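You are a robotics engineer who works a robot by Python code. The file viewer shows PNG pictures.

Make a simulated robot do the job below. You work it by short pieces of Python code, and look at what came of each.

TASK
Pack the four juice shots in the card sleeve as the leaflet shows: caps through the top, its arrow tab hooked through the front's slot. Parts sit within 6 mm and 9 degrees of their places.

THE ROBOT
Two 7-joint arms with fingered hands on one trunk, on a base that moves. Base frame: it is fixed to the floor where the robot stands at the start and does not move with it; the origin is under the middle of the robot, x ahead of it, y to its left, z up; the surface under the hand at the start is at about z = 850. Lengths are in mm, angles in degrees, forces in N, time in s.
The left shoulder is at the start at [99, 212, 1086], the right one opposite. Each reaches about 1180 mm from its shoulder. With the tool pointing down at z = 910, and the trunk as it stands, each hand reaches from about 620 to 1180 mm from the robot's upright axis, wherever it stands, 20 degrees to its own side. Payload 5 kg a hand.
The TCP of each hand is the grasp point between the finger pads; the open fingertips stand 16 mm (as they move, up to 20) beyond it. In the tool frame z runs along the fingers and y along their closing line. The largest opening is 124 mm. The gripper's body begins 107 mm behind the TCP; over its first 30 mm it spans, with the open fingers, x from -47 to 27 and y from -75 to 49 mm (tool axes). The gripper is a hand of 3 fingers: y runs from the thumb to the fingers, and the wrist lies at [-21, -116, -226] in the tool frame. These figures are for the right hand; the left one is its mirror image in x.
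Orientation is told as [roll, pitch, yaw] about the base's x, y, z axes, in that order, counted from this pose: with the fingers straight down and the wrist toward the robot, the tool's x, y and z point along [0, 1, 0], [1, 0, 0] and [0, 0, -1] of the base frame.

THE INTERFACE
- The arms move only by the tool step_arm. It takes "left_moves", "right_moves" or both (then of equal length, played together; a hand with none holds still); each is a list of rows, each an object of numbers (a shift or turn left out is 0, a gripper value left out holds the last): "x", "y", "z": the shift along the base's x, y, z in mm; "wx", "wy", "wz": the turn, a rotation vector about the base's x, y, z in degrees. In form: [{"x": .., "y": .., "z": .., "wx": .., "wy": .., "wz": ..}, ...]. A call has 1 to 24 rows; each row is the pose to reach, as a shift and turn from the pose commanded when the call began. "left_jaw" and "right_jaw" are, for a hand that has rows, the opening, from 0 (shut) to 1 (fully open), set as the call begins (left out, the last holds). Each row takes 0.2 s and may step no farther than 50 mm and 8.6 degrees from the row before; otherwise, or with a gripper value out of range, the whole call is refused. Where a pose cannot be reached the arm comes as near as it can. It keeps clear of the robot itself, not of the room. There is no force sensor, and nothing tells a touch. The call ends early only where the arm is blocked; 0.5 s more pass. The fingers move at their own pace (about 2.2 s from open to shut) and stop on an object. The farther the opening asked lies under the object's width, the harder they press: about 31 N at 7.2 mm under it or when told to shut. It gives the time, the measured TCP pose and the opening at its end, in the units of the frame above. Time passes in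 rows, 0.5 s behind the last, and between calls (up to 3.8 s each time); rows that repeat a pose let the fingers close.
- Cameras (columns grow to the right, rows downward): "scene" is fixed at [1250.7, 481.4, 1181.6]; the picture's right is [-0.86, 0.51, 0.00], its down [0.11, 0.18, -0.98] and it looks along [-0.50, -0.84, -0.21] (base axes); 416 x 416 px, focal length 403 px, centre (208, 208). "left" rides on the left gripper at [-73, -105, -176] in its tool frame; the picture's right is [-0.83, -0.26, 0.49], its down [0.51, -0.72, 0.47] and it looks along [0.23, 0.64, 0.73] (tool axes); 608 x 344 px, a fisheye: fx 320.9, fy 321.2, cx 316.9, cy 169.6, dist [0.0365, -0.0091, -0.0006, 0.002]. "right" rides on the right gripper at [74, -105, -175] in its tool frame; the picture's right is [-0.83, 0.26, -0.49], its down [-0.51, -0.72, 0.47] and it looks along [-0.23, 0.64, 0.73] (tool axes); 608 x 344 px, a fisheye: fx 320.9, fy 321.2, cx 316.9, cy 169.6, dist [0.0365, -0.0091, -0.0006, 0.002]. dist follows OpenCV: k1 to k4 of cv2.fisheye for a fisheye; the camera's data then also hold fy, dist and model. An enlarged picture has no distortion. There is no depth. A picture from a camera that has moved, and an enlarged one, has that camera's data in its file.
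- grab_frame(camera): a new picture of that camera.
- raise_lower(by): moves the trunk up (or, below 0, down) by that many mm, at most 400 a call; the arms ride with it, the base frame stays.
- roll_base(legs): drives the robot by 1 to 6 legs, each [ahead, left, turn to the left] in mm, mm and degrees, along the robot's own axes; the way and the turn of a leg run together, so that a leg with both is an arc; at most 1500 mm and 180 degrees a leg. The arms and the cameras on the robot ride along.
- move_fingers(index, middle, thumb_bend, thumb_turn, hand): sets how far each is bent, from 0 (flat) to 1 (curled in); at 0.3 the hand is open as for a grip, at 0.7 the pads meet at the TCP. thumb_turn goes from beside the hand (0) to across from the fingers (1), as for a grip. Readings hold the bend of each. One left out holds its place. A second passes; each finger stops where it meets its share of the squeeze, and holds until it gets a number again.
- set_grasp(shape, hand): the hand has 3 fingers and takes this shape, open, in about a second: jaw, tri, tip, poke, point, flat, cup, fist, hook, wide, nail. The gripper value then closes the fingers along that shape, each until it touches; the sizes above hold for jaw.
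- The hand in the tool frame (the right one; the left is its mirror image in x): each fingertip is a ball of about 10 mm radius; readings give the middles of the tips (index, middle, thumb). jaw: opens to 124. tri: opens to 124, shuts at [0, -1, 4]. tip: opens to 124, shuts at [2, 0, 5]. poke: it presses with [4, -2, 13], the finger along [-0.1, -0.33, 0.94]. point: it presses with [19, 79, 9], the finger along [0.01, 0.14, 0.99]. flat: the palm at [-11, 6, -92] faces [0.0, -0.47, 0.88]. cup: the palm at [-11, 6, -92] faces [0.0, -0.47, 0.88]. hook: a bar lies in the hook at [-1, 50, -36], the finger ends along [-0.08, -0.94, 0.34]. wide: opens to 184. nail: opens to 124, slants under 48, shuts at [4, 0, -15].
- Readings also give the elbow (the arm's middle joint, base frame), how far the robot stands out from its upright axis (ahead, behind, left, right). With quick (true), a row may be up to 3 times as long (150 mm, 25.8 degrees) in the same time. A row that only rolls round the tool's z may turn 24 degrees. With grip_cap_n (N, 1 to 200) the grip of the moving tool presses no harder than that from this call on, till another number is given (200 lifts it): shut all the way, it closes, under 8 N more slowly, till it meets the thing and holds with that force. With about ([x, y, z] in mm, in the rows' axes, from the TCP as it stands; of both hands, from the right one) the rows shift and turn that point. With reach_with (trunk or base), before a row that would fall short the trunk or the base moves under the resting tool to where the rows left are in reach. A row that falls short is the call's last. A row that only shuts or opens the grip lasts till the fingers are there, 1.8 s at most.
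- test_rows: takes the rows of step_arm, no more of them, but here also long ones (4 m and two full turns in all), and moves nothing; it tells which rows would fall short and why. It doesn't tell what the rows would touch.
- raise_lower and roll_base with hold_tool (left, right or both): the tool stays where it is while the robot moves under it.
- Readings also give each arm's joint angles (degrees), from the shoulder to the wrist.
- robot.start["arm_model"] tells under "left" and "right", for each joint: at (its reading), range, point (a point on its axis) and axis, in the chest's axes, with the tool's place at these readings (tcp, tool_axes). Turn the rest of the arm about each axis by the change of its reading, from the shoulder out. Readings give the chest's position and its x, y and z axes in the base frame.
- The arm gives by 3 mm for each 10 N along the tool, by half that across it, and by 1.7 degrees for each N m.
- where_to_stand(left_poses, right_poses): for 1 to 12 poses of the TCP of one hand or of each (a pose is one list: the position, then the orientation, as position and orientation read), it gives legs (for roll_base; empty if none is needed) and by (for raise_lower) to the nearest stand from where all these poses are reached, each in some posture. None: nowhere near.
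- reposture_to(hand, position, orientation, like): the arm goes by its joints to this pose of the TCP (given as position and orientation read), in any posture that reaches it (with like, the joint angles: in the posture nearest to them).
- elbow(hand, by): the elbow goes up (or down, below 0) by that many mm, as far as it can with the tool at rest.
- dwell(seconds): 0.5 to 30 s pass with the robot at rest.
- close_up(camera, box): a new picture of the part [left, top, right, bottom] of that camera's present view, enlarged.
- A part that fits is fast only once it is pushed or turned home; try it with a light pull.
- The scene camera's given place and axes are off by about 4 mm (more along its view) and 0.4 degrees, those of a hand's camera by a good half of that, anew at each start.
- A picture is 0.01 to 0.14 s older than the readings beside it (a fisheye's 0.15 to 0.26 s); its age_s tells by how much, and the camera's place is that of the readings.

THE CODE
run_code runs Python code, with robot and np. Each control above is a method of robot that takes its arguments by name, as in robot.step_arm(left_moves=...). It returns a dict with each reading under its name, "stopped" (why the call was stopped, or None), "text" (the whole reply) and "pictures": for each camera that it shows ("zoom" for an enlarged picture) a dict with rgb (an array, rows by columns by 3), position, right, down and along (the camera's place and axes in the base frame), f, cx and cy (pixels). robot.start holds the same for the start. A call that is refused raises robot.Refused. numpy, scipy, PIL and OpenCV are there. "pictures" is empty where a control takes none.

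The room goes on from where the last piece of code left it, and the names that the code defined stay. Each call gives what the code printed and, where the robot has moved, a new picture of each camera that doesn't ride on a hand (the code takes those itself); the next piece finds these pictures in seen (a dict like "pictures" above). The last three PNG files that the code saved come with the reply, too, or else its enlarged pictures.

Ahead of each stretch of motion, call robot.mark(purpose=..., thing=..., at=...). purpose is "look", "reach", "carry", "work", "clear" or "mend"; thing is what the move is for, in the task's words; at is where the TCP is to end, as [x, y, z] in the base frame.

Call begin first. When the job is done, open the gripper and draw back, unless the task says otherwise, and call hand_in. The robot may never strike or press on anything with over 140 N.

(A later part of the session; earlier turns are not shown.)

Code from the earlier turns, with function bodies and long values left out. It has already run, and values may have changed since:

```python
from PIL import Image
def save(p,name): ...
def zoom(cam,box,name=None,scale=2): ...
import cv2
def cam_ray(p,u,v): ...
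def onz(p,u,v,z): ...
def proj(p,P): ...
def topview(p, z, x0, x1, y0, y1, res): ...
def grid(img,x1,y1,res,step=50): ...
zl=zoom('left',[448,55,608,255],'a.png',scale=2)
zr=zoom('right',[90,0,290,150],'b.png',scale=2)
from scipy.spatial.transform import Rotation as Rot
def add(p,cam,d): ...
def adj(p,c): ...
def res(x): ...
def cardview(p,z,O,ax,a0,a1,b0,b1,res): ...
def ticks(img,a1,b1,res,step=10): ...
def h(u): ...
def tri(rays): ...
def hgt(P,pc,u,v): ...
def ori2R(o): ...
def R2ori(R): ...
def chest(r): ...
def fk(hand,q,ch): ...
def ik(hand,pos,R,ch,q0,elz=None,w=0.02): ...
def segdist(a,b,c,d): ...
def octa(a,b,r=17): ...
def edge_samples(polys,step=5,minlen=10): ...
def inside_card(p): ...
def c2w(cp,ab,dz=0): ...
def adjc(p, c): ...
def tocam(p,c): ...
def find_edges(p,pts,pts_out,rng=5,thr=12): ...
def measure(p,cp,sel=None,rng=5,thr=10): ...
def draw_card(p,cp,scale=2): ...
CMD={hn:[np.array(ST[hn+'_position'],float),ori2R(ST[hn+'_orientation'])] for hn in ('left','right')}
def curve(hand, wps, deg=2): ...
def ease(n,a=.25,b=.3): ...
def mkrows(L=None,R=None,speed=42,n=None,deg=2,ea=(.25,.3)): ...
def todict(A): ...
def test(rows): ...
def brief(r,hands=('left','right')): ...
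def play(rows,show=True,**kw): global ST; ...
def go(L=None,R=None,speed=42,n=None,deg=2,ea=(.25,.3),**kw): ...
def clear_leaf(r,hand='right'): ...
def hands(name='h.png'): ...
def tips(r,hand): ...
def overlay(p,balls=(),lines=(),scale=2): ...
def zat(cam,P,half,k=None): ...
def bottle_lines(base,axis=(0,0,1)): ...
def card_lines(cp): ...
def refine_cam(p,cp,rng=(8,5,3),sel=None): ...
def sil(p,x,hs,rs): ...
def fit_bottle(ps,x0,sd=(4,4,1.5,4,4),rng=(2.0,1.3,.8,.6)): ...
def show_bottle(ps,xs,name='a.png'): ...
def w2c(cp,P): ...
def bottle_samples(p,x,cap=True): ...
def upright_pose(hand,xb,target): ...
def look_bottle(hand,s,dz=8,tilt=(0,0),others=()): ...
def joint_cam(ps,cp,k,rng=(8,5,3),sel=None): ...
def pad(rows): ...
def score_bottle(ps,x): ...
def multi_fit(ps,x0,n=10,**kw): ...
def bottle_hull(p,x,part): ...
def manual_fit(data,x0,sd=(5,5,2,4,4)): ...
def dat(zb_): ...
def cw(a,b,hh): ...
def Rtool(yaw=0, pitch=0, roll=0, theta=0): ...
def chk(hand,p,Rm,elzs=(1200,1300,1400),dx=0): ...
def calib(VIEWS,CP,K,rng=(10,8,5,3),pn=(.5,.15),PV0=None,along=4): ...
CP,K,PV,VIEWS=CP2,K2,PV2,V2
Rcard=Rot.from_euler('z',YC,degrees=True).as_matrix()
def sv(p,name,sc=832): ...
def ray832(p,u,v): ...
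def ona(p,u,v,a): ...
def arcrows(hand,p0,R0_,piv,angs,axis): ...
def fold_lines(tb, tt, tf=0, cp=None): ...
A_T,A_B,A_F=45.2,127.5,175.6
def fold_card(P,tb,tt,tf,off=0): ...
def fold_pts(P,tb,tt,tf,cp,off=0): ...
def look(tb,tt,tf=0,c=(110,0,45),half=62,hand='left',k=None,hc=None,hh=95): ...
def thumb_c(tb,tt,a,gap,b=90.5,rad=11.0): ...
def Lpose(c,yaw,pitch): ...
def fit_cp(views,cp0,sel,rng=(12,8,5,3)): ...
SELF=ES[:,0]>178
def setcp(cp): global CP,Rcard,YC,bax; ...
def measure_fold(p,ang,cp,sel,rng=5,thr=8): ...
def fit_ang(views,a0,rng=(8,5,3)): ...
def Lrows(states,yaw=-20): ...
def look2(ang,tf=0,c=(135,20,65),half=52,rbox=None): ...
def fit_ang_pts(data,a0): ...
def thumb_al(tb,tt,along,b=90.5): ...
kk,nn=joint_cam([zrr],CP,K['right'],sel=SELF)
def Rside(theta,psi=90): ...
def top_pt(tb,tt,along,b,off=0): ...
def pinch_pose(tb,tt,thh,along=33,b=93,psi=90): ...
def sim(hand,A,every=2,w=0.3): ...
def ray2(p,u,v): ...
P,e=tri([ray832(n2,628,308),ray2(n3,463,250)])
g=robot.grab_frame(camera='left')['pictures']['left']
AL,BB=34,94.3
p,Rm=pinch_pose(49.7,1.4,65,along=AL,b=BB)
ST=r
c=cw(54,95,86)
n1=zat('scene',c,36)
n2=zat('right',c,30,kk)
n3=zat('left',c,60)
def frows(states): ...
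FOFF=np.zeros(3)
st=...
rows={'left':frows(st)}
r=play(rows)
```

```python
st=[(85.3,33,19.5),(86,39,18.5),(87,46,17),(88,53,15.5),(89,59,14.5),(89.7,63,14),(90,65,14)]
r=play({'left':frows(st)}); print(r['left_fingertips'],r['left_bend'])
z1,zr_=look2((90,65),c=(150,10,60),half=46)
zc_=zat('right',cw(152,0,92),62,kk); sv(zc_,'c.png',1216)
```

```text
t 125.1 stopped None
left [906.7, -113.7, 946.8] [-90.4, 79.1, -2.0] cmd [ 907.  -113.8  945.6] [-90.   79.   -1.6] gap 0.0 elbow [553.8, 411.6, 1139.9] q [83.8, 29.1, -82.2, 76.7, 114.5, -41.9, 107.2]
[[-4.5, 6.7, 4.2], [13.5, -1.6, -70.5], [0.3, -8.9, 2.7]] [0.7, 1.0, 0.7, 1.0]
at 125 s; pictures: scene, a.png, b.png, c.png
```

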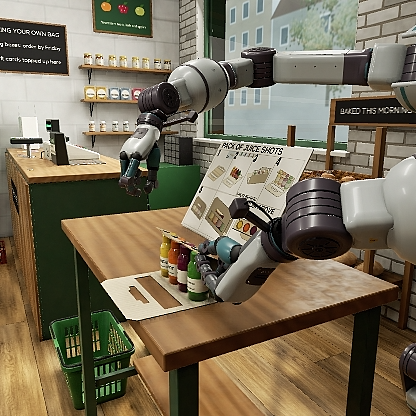

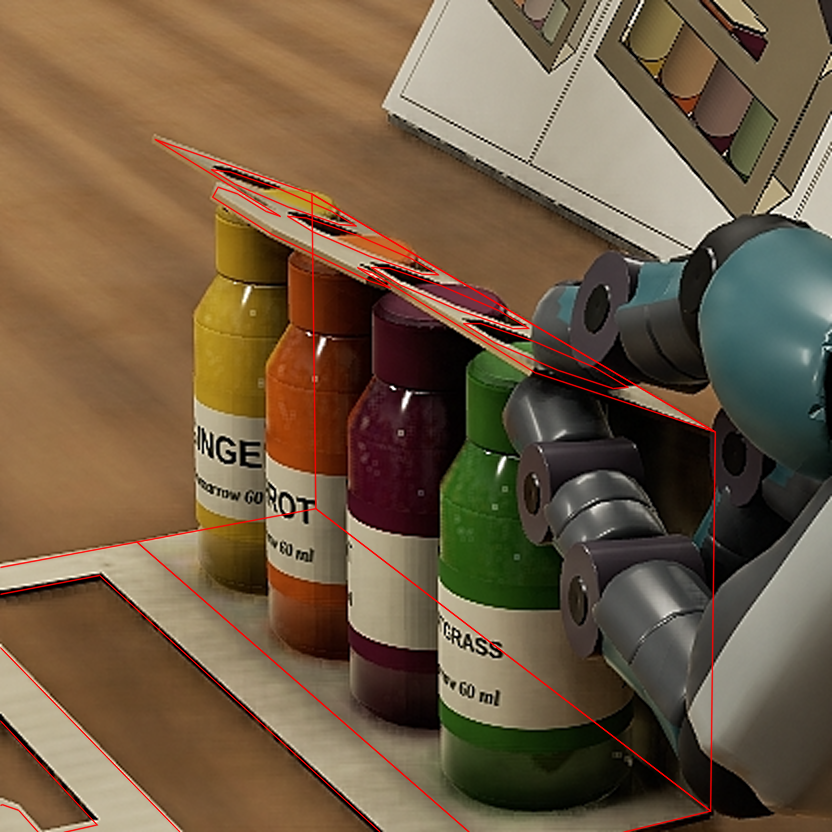

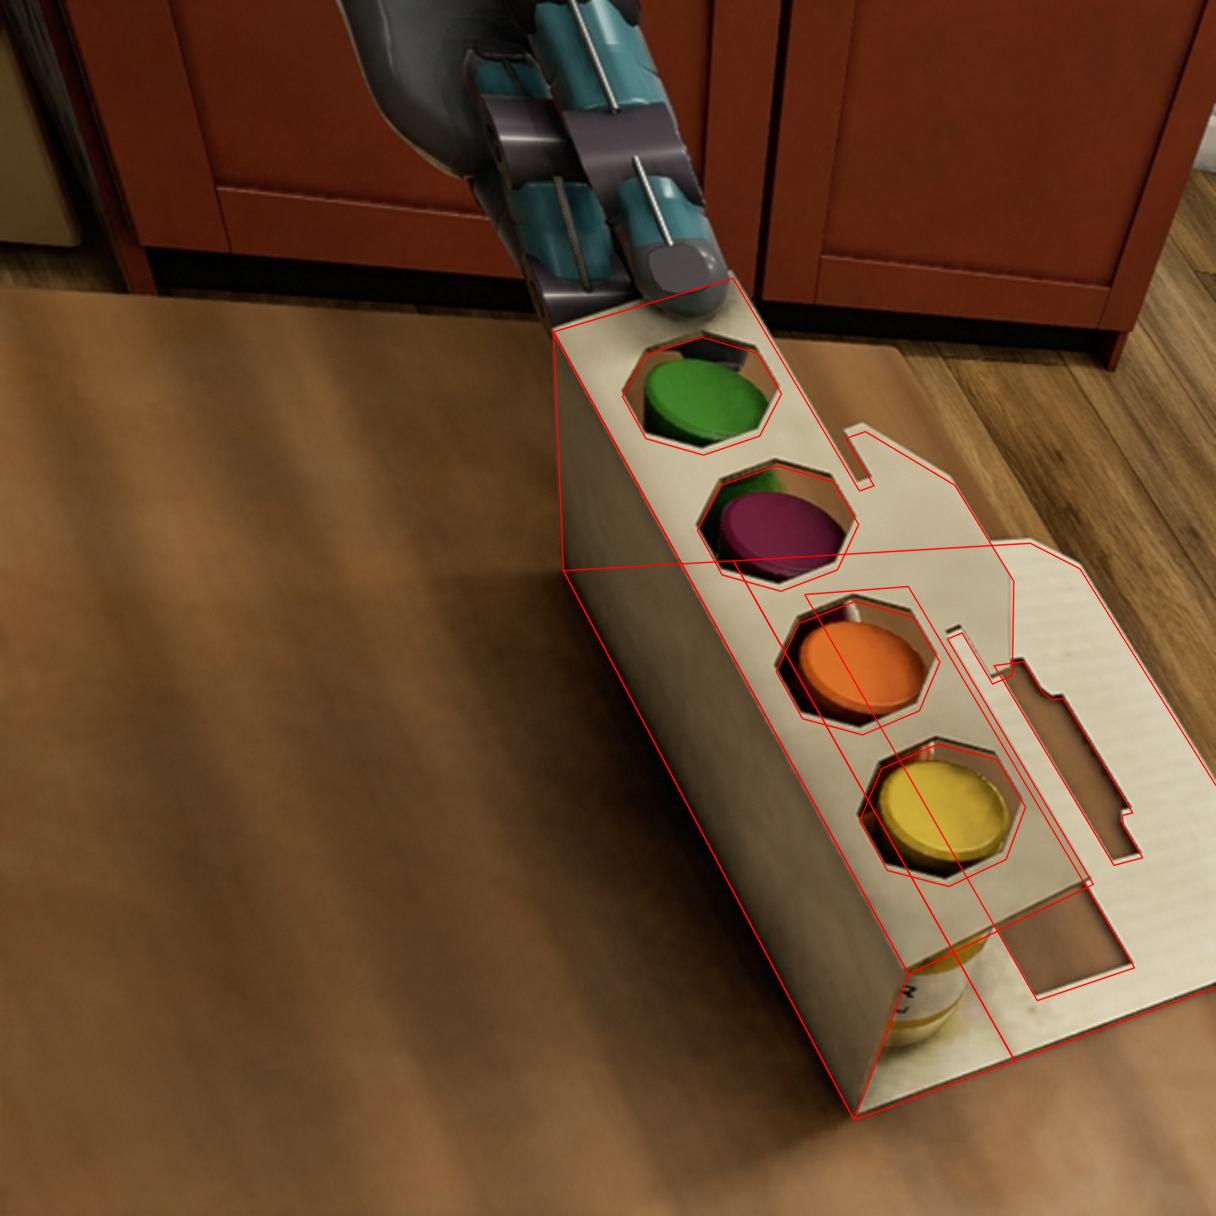

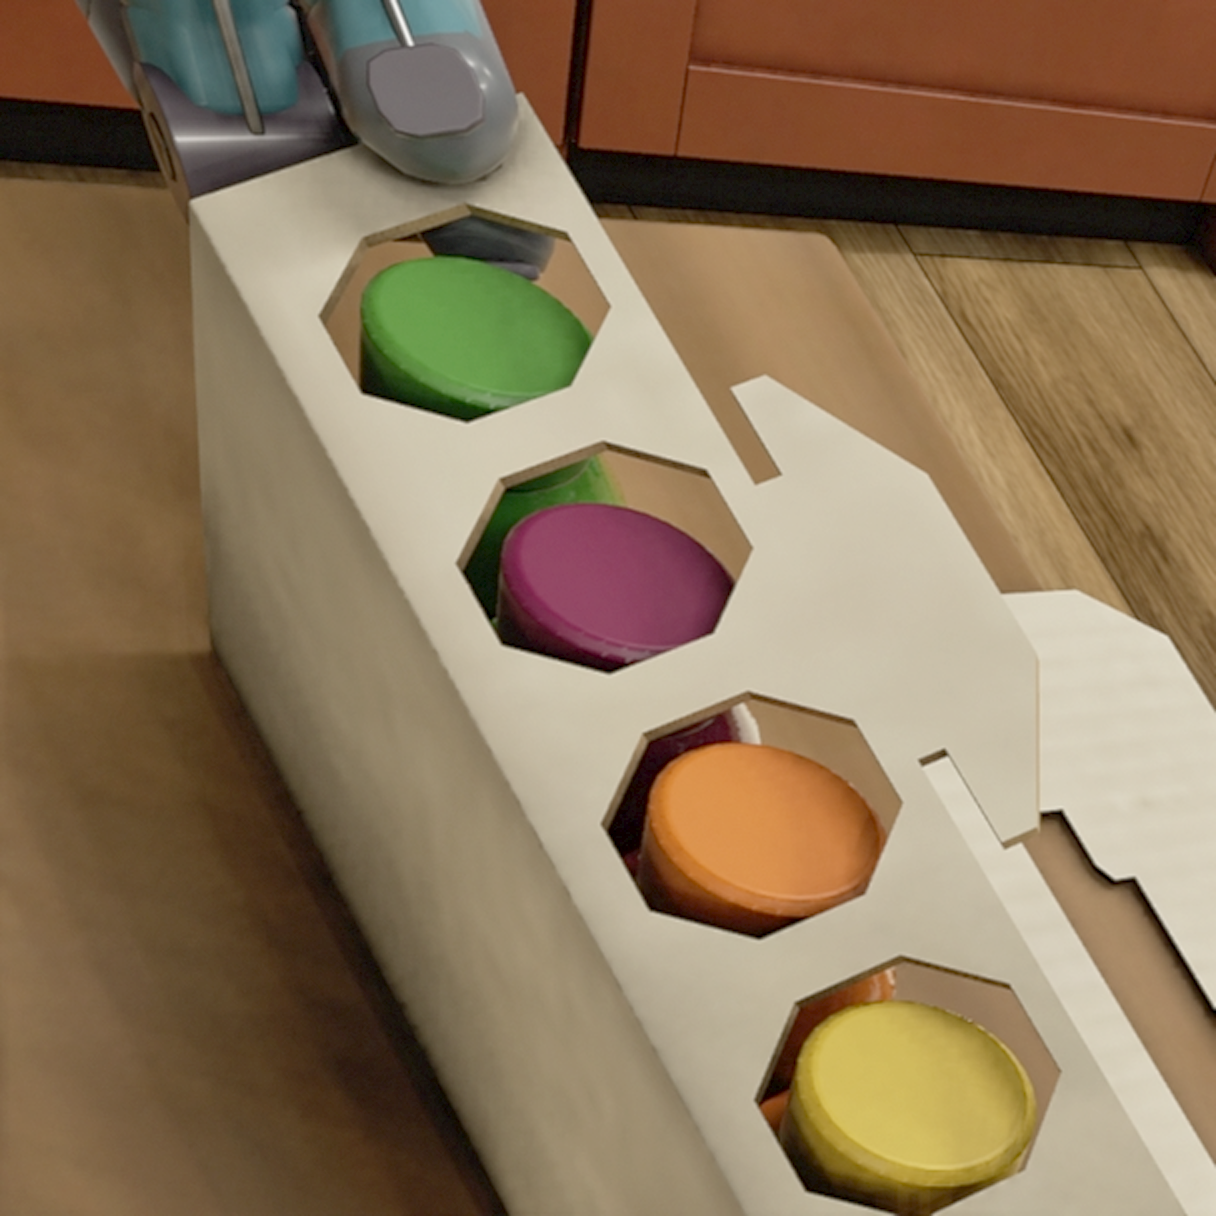

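```python
st=[(90.2,68,13),(90.4,73,11),(90.5,79,8),(90.5,85,4.5),(90.4,89,2),(90.3,90,1.5)]
r=play({'left':frows(st)}); print(r['left_fingertips'],r['left_bend'])
z1,zr_=look2((90.3,90),c=(150,10,60),half=46)
sv(zat('scene',cw(160,85,70),22),'c.png')
```

```text
t 126.7 stopped None
left [909.0, -115.1, 932.8] [87.6, 88.4, 175.7] cmd [ 910.6 -113.9  931.5] [ 90.   88.2 178.4] gap 0.0 elbow [566.5, 388.0, 1141.0] q [84.7, 26.0, -82.8, 69.7, 121.5, -51.1, 110.1]
[[-4.5, 6.7, 4.2], [13.5, -1.6, -70.5], [-1.2, -9.8, 3.6]] [0.7, 1.0, 0.7, 1.0]
at 127 s; pictures: scene, a.png, b.png, c.png
```

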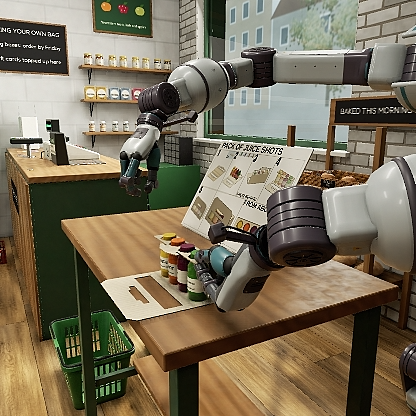

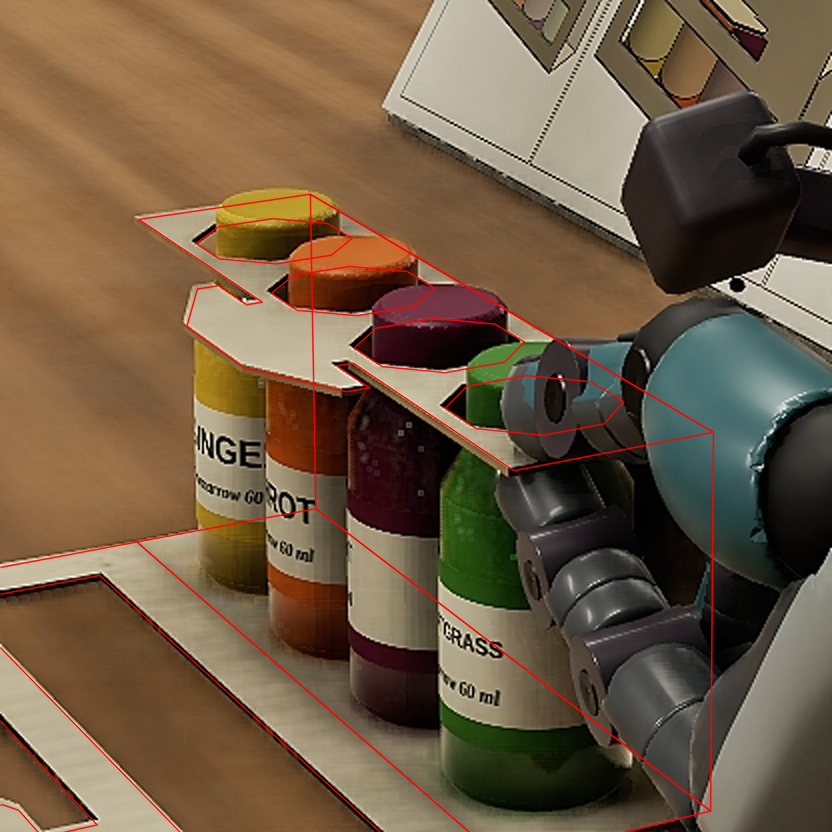

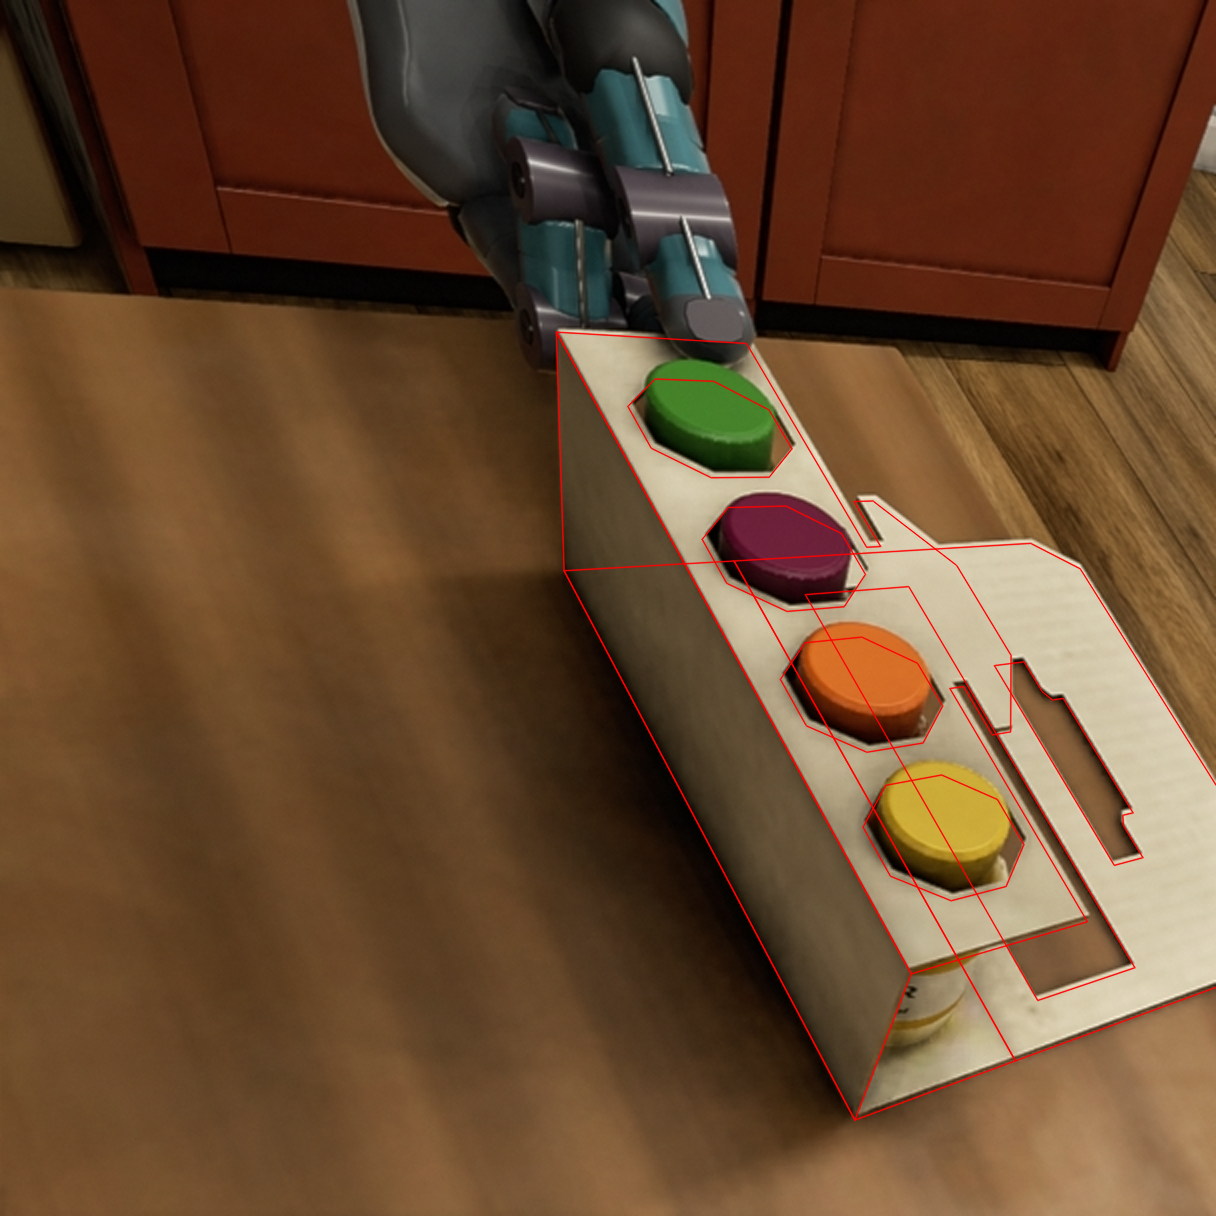

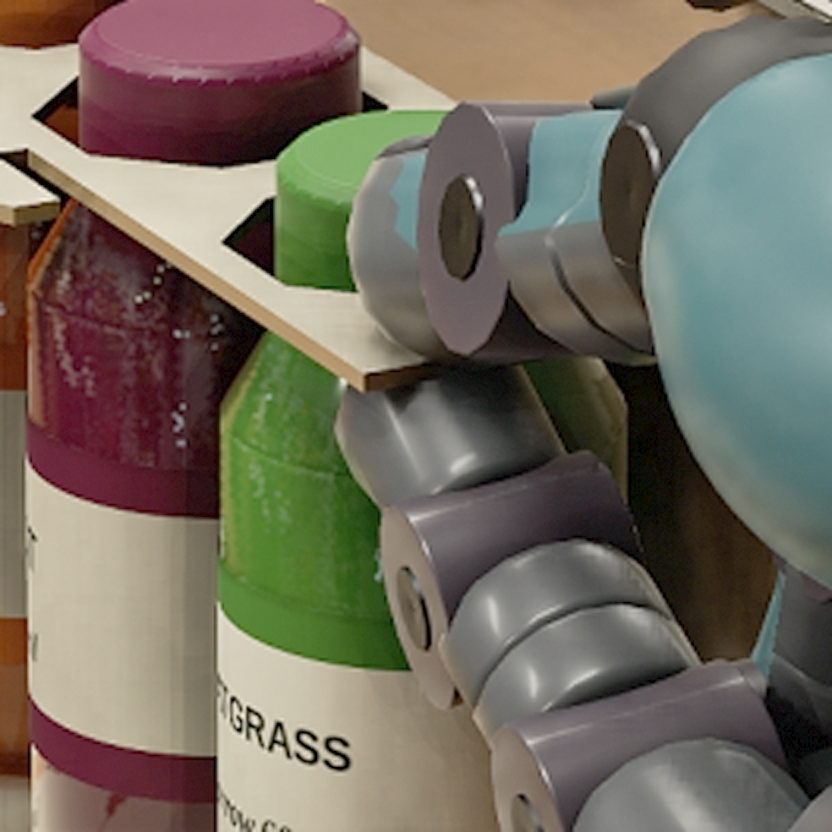

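```python
robot.mark(purpose='reach',thing="card sleeve's front flap",at=[1000,-240,830])
r=robot.set_grasp(shape='hook',hand='right'); ST=r; print(r['right_fingertips'],r['right_bend'],r['right_finger_gap'])
tr=tips(r,'right'); n1=zat('scene',CMD['right'][0]+[10,0,45],42)
Image.fromarray(overlay(n1,[(t,10) for t in tr])).save('a.png')
n2=zat('left',CMD['right'][0]+[10,0,45],50); Image.fromarray(overlay(n2,[(t,10) for t in tr])).save('b.png')
g=robot.grab_frame(camera='left')['pictures']['left']; g2=robot.grab_frame(camera='right')['pictures']['right']
Image.fromarray(np.vstack([g['rgb'],g2['rgb']])).save('c.png')
# table's far edge in card coordinates
print(w2c(CP,onz(adjc(zl,K['left']+PV[0]),h(712),h(160),CP[2]-2)).round(1),w2c(CP,onz(adjc(zl,K['left']+PV[0]),h(20),h(524),CP[2]-2)).round(1),w2c(CP,onz(adjc(zr,K['right']+PV[1]),h(715),h(305),CP[2]-2)).round(1),w2c(CP,onz(adjc(zr,K['right']+PV[1]),h(1200),h(638),CP[2]-2)).round(1))
```

```text
[[11.9, 42.6, -20.5], [-14.1, 48.8, -12.6], [61.5, 59.5, -52.5]] [0.59, 0.5, 0.75, 0.16] 40.1
[ 273.3 -104.    -2. ] [279.2 146.8  -2. ] [287.3 111.8  -2. ] [ 297.7 -126.9   -2. ]
at 128 s; pictures: scene, a.png, b.png, c.png
```

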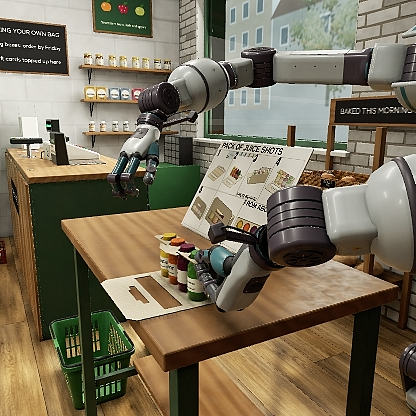

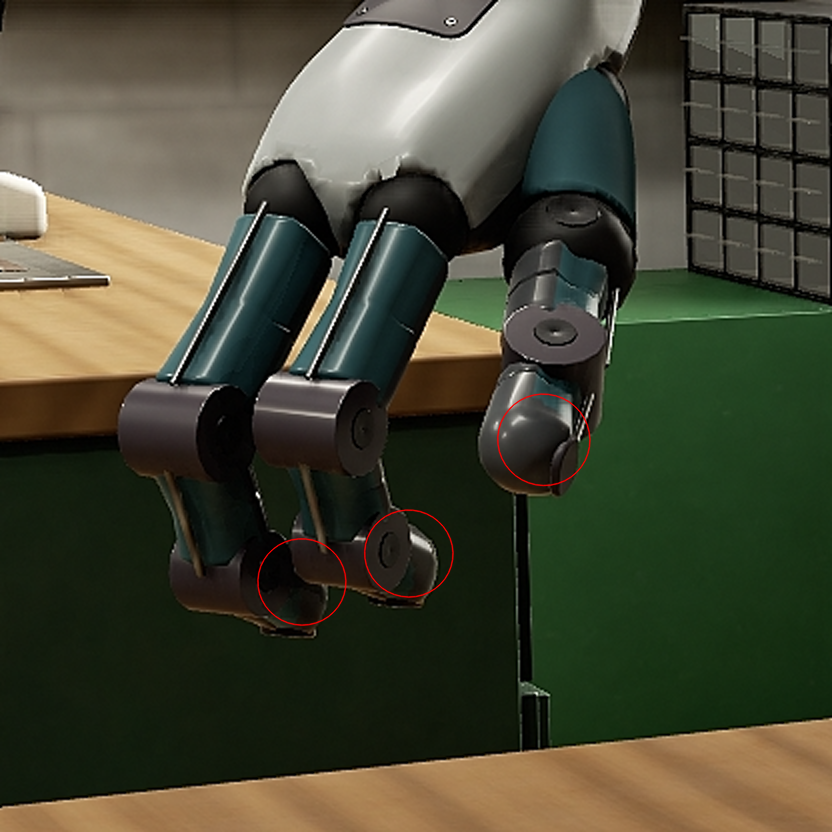

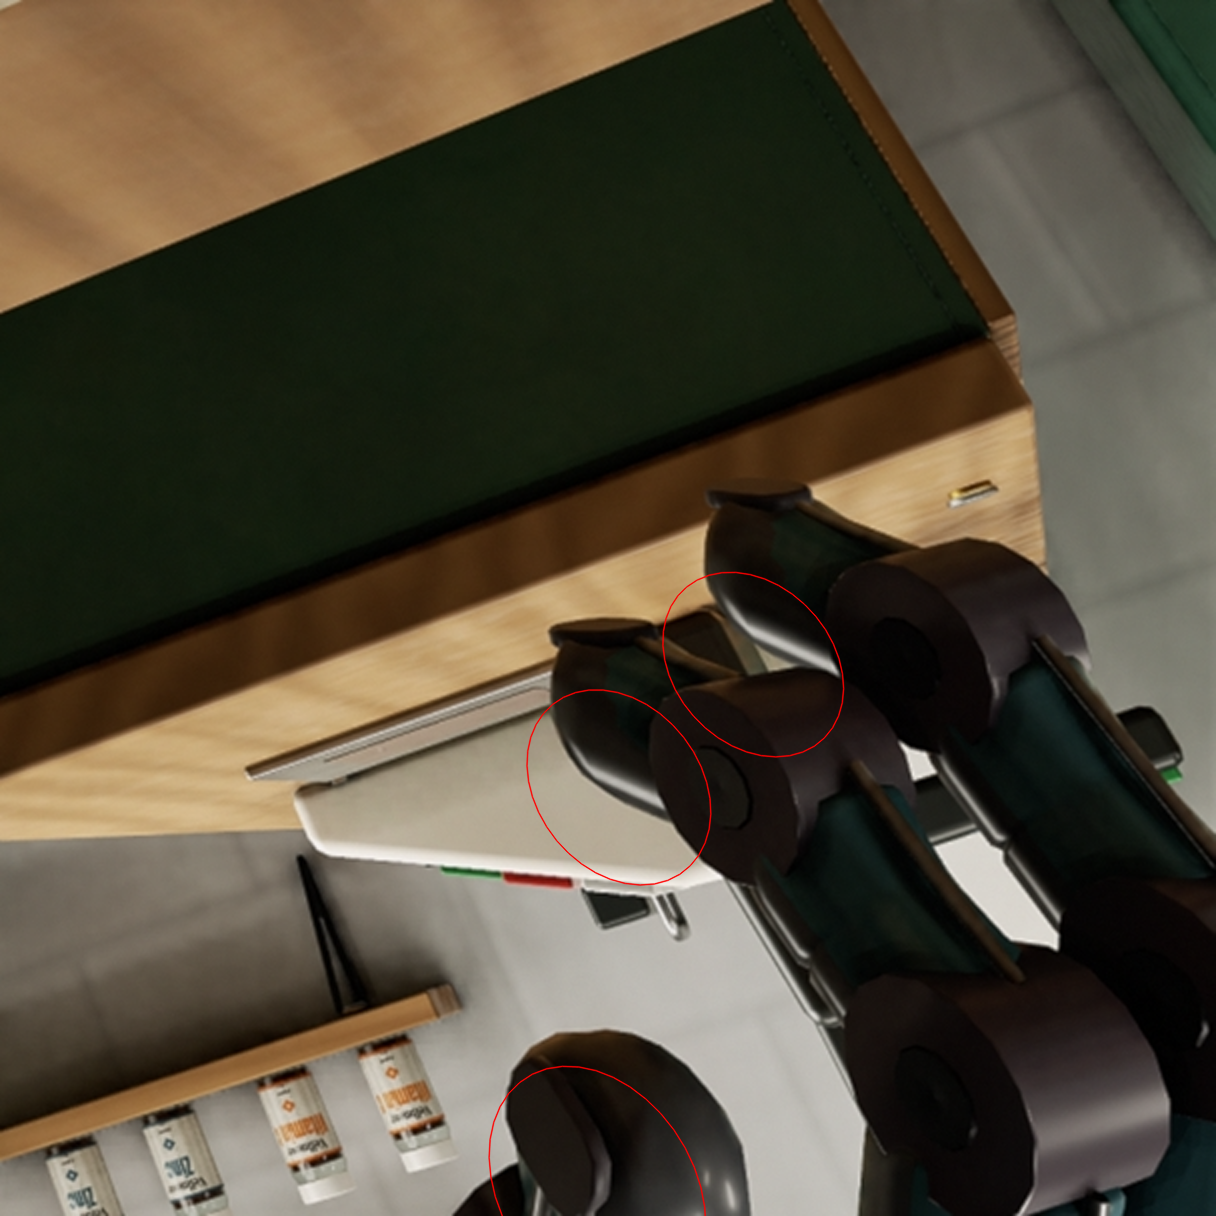

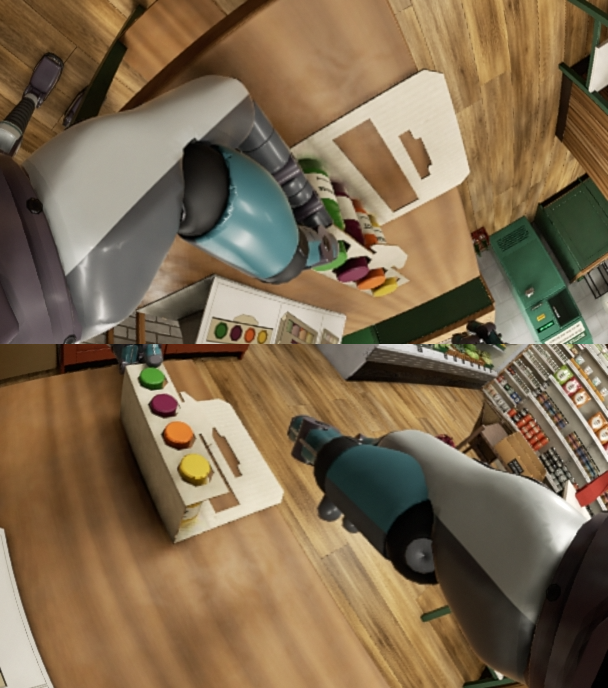

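```python
kl2_,nn=joint_cam([zoom('left',[330,60,480,230])],CP,K['left'],sel=SELF,rng=(12,8,5,3)); print((kl2_-K['left']).round(2),nn)
za_=zat('scene',cw(270,40,-10),45); zl_=zat('left',cw(270,60,0),70,kl2_)
ln=[np.array([cw(a,-150,-2),cw(a,200,-2)]) for a in (277,)]+[np.array([cw(280,-150,-40),cw(280,200,-40)])]
Image.fromarray(np.hstack([overlay(za_,lines=ln+fold_lines(90,90)[3:6]),cv2.resize(overlay(zl_,lines=ln+fold_lines(90,90)[3:6]),(832,832),interpolation=cv2.INTER_AREA)])).save('a.png')
HK=np.array([11.9,42.6,-20.5]); RH=Rtool(0,-15)
def hook_pose(a,hh,b=-32,Rm=None):
    Rm=RH if Rm is None else Rm; return cw(a,b,hh)-Rm@HK,Rm
rR=mkrows(R=[hook_pose(300,110,-90,Rtool(10,-10)),hook_pose(322,50),hook_pose(322,-24),hook_pose(295,-19)],speed=40,ea=(.2,.4))
test(rR); sim('right',rR['right'],3)
p0,R0_=CMD['right']
print(np.array([w2c(CP,p0+a_[:3]+Rot.from_rotvec(np.radians(a_[3:])).as_matrix()@R0_@HK) for a_ in rR['right']]).round())
```

```text
[ 1.93  0.42  1.49 -0.16 -0.04 -0.61] [139]
every row is in reach
right fingertips at the last pose, as now bent (base frame): [[1040.0, -250.0, 831.0], [1044.0, -276.0, 822.0], [1067.0, -200.0, 858.0]]
0 [ 163. -202.  147.] [ 119.   61. -116.   85.  107.  -37.  -16.] 0.0 elb [ 413. -616. 1349.] wr [ 820. -493. 1224.]
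3 [ 224. -138.  111.] [ 119.   47. -123.   76.   97.  -38.   13.] 0.0 elb [ 503. -540. 1361.] wr [ 891. -400. 1199.]
6 [272. -58.  49.] [ 113.   31. -125.   62.   97.  -43.   32.] 0.0 elb [ 581. -433. 1332.] wr [ 960. -297. 1146.]
9 [264. -44. -26.] [ 107.   27. -126.   57.   96.  -40.   36.] 0.0 elb [ 593. -408. 1289.] wr [ 957. -280. 1072.]
11 [249. -44. -28.] [ 109.   29. -128.   62.   94.  -39.   39.] 0.0 elb [ 588. -419. 1298.] wr [ 941. -279. 1070.]
[[ 193. -168.  167.]
 [ 210. -155.  158.]
 [ 237. -135.  143.]
 [ 264. -113.  126.]
 [ 288.  -91.  108.]
 [ 308.  -67.   87.]
 [ 317.  -45.   59.]
 [ 322.  -33.   26.]
 [ 321.  -32.   -1.]
 [ 311.  -32.  -17.]
 [ 299.  -32.  -20.]
 [ 295.  -32.  -19.]]
at 128 s; pictures: scene, a.png
```

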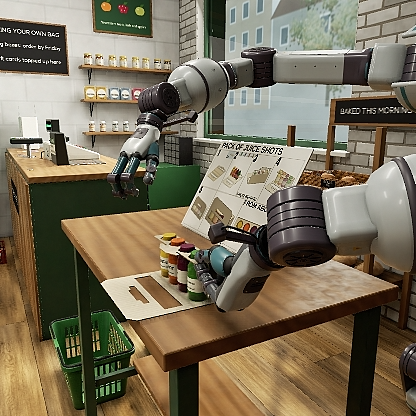

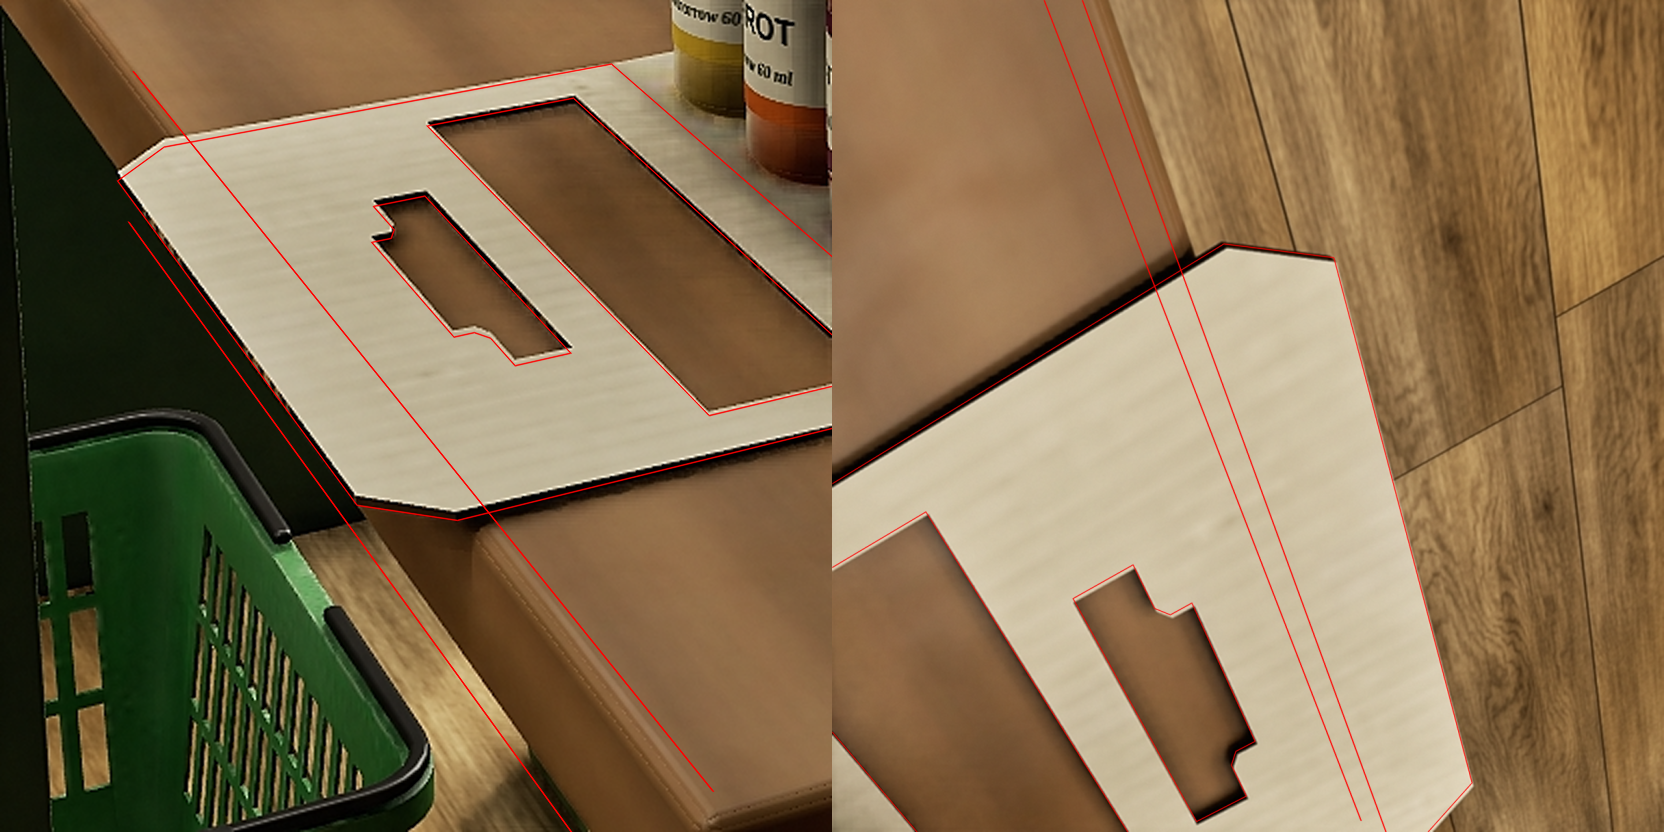

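```python
rR=mkrows(R=[hook_pose(300,110,-90,Rtool(10,-10)),hook_pose(323,50),hook_pose(323,-24),hook_pose(297,-19)],speed=38,ea=(.2,.45))
N=len(rR['right']); tts=np.r_[[90]*(N-5),91,93.5,96.5,99,100.3]
rL={'left':frows([(90.3,t_,181.8-90.3-t_) for t_ in tts])}
robot.mark(purpose='reach',thing="card sleeve's front flap",at=list(hook_pose(297,-19)[0].round()))
zp=zat('scene',cw(150,10,60),46)
r=play({**rR,**rL}); print(r['left_fingertips'],r['right_fingertips'],clear_leaf(r),w2c(CP,tips(r,'right')).round(1))
z1=zat('scene',cw(150,10,60),46); Image.fromarray(overlay(z1,lines=fold_lines(90.3,100.3))).save('a.png')
zl_=zoom('left',[290,60,510,300]); kl2_,nn=joint_cam([zl_],CP,K['left'],sel=SELF,rng=(12,8,5,3)); Image.fromarray(overlay(adjc(zl_,kl2_),lines=fold_lines(90.3,100.3))).save('b.png')
sv(zat('scene',cw(295,-30,-10),28),'c.png')
```

```text
t 131.5 stopped None
right [995.8, -260.7, 822.6] [0.2, 15.0, -1.7] cmd [ 997.1 -259.6  822.6] [-0.  15.  -1.6] gap 40.1 elbow [580.5, -429.6, 1281.8] q [106.6, 30.4, -122.6, 61.7, 90.0, -41.4, 39.4]
left [910.7, -112.7, 925.6] [86.8, 88.4, 174.9] cmd [ 910.  -113.9  925.4] [ 90.   88.2 178.4] gap 0.0 elbow [565.9, 387.1, 1138.1] q [84.3, 25.8, -82.7, 69.1, 121.5, -51.3, 109.6]
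[[-4.5, 6.7, 4.2], [13.5, -1.6, -70.5], [-1.2, -9.8, 3.6]] [[11.9, 42.6, -20.5], [-14.4, 47.1, -11.7], [61.7, 59.6, -51.7]] 168 [[295.7 -33.2 -18.9]
 [297.7 -59.5 -28.7]
 [320.3  16.4   7. ]]
at 132 s; pictures: scene, a.png, b.png, c.png
```

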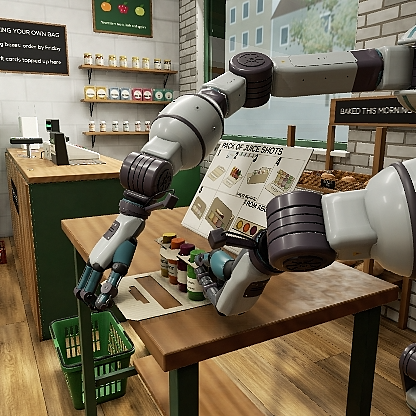

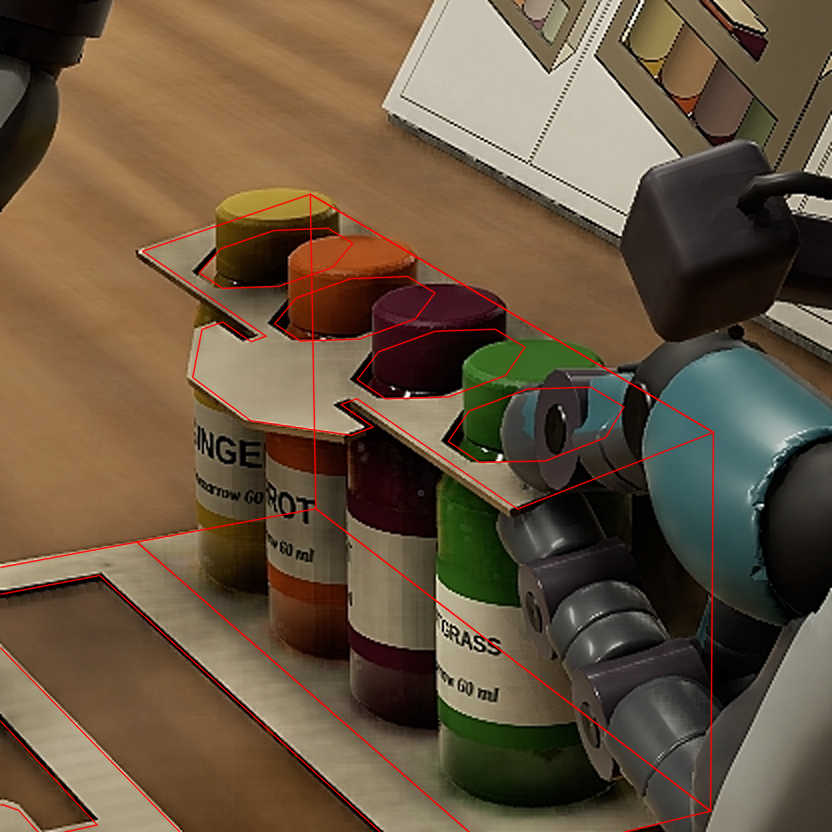

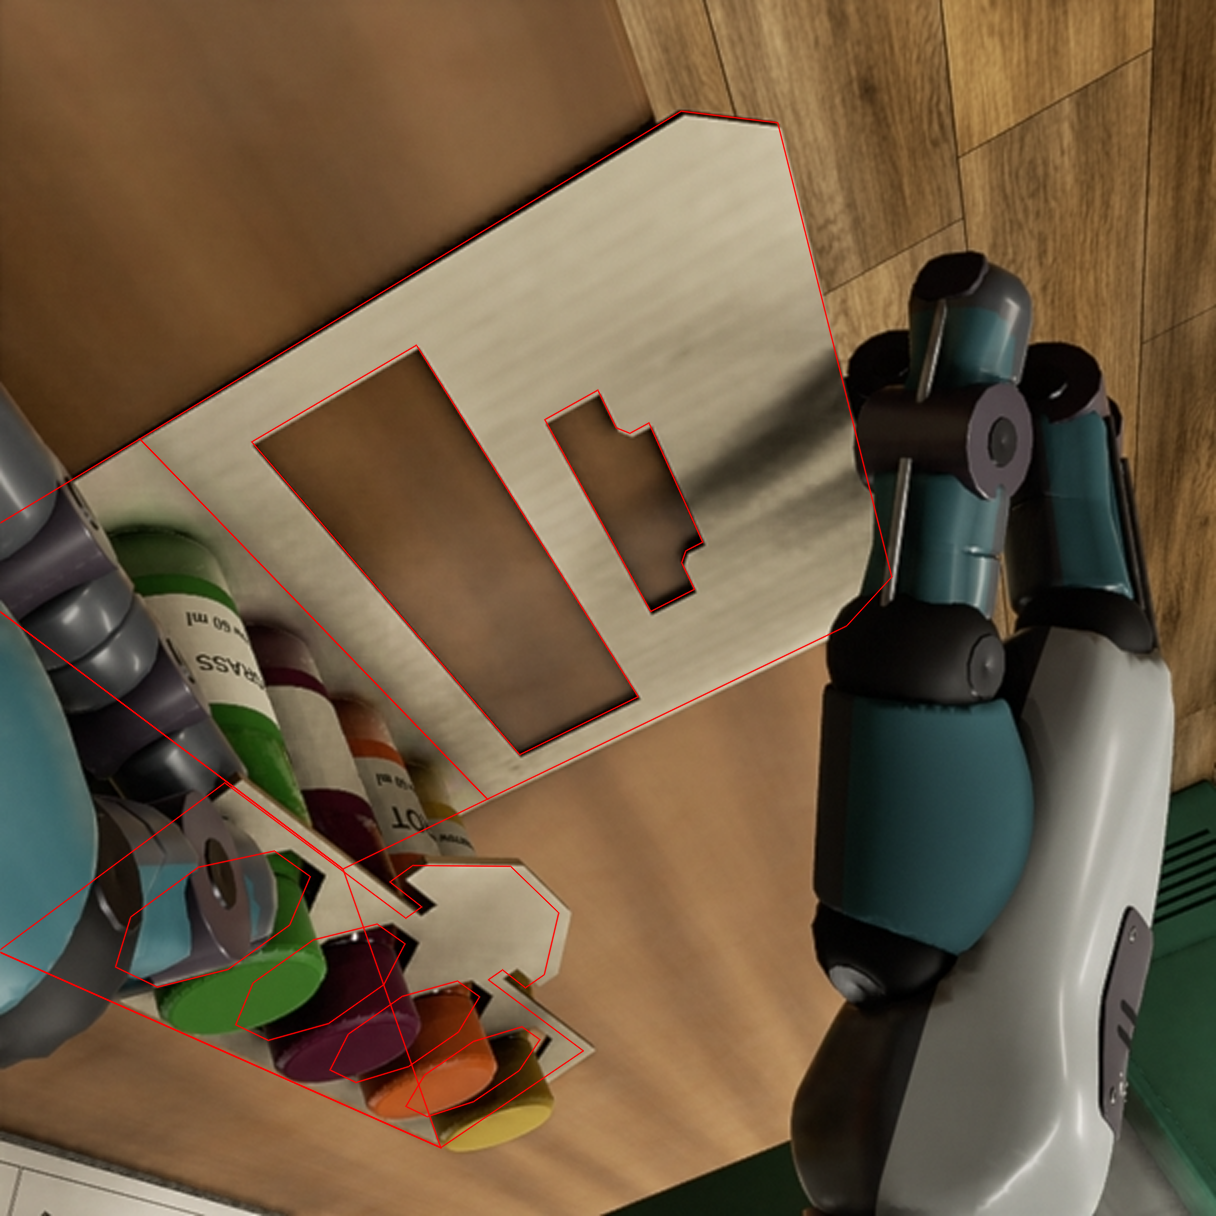

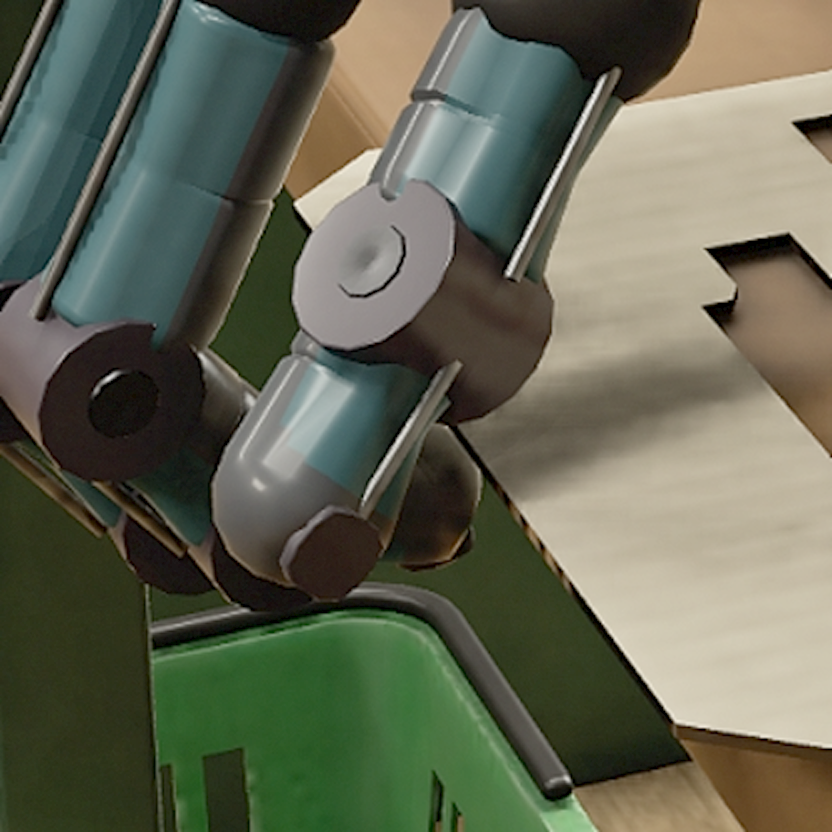

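```python
def front_c(th,rr,off=11.5):
    t=np.radians(th); return A_F+rr*np.cos(t)+off*np.sin(t),-1+rr*np.sin(t)-off*np.cos(t)
pts=[(296.8,-14),(296.3,-5),(295.5,6),(294,17),(290,28)]+[front_c(t_,r_) for t_,r_ in ((27,114),(35,112),(44,110),(53,109),(60,109),(65.5,109),(68,109))]
def Rrows(pts,b=-32):
    pc,Rc=CMD['right']; out=[]
    for a_,h_ in pts:
        p,Rm=hook_pose(a_,h_,b); out.append(np.r_[p-pc,np.degrees(Rot.from_matrix(Rm@Rc.T).as_rotvec())])
    return np.array(out)
rows={'right':Rrows(pts)}; print(np.round(pts)); test(rows)
robot.mark(purpose='work',thing="card sleeve's front (fold it up onto the arrow tab)",at=list(hook_pose(*front_c(90,109))[0].round()))
r=play(rows); print(r['right_fingertips'],clear_leaf(r),w2c(CP,tips(r,'right')).round(1))
def look3(ang,tf):
    z1=zat('scene',cw(185,10,65),46); Image.fromarray(overlay(z1,lines=fold_lines(*ang,tf))).save('a.png')
    z2=zat('left',cw(190,20,70),85,kl2_); Image.fromarray(overlay(z2,lines=fold_lines(*ang,tf))).save('b.png')
    z3=zat('right',cw(185,0,75),85); Image.fromarray(overlay(z3,lines=fold_lines(*ang,tf))).save('c.png')
    return z1,z2,z3
z1,z2,z3=look3((90.3,100.3),68)
```

```text
[[297. -14.]
 [296.  -5.]
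 [296.   6.]
 [294.  17.]
 [290.  28.]
 [282.  41.]
 [274.  54.]
 [263.  67.]
 [250.  79.]
 [240.  88.]
 [231.  93.]
 [227.  96.]]
every row is in reach
right fingertips at the last pose, as now bent (base frame): [[972.0, -248.0, 946.0], [974.0, -274.0, 937.0], [998.0, -198.0, 972.0]]
t 134.5 stopped None
right [925.7, -258.6, 937.7] [0.3, 15.0, -1.7] cmd [ 927.3 -257.7  937.3] [ 0.  15.  -1.6] gap 40.1 elbow [538.3, -501.2, 1371.3] q [119.2, 40.5, -124.1, 84.0, 83.4, -48.4, 50.5]
[[11.6, 42.6, -19.8], [-14.4, 47.1, -11.7], [61.7, 59.6, -51.7]] 224 [[225.4 -33.4  95.5]
 [227.6 -59.4  86.4]
 [250.2  16.5 122.2]]
at 135 s; pictures: scene, a.png, b.png, c.png
```

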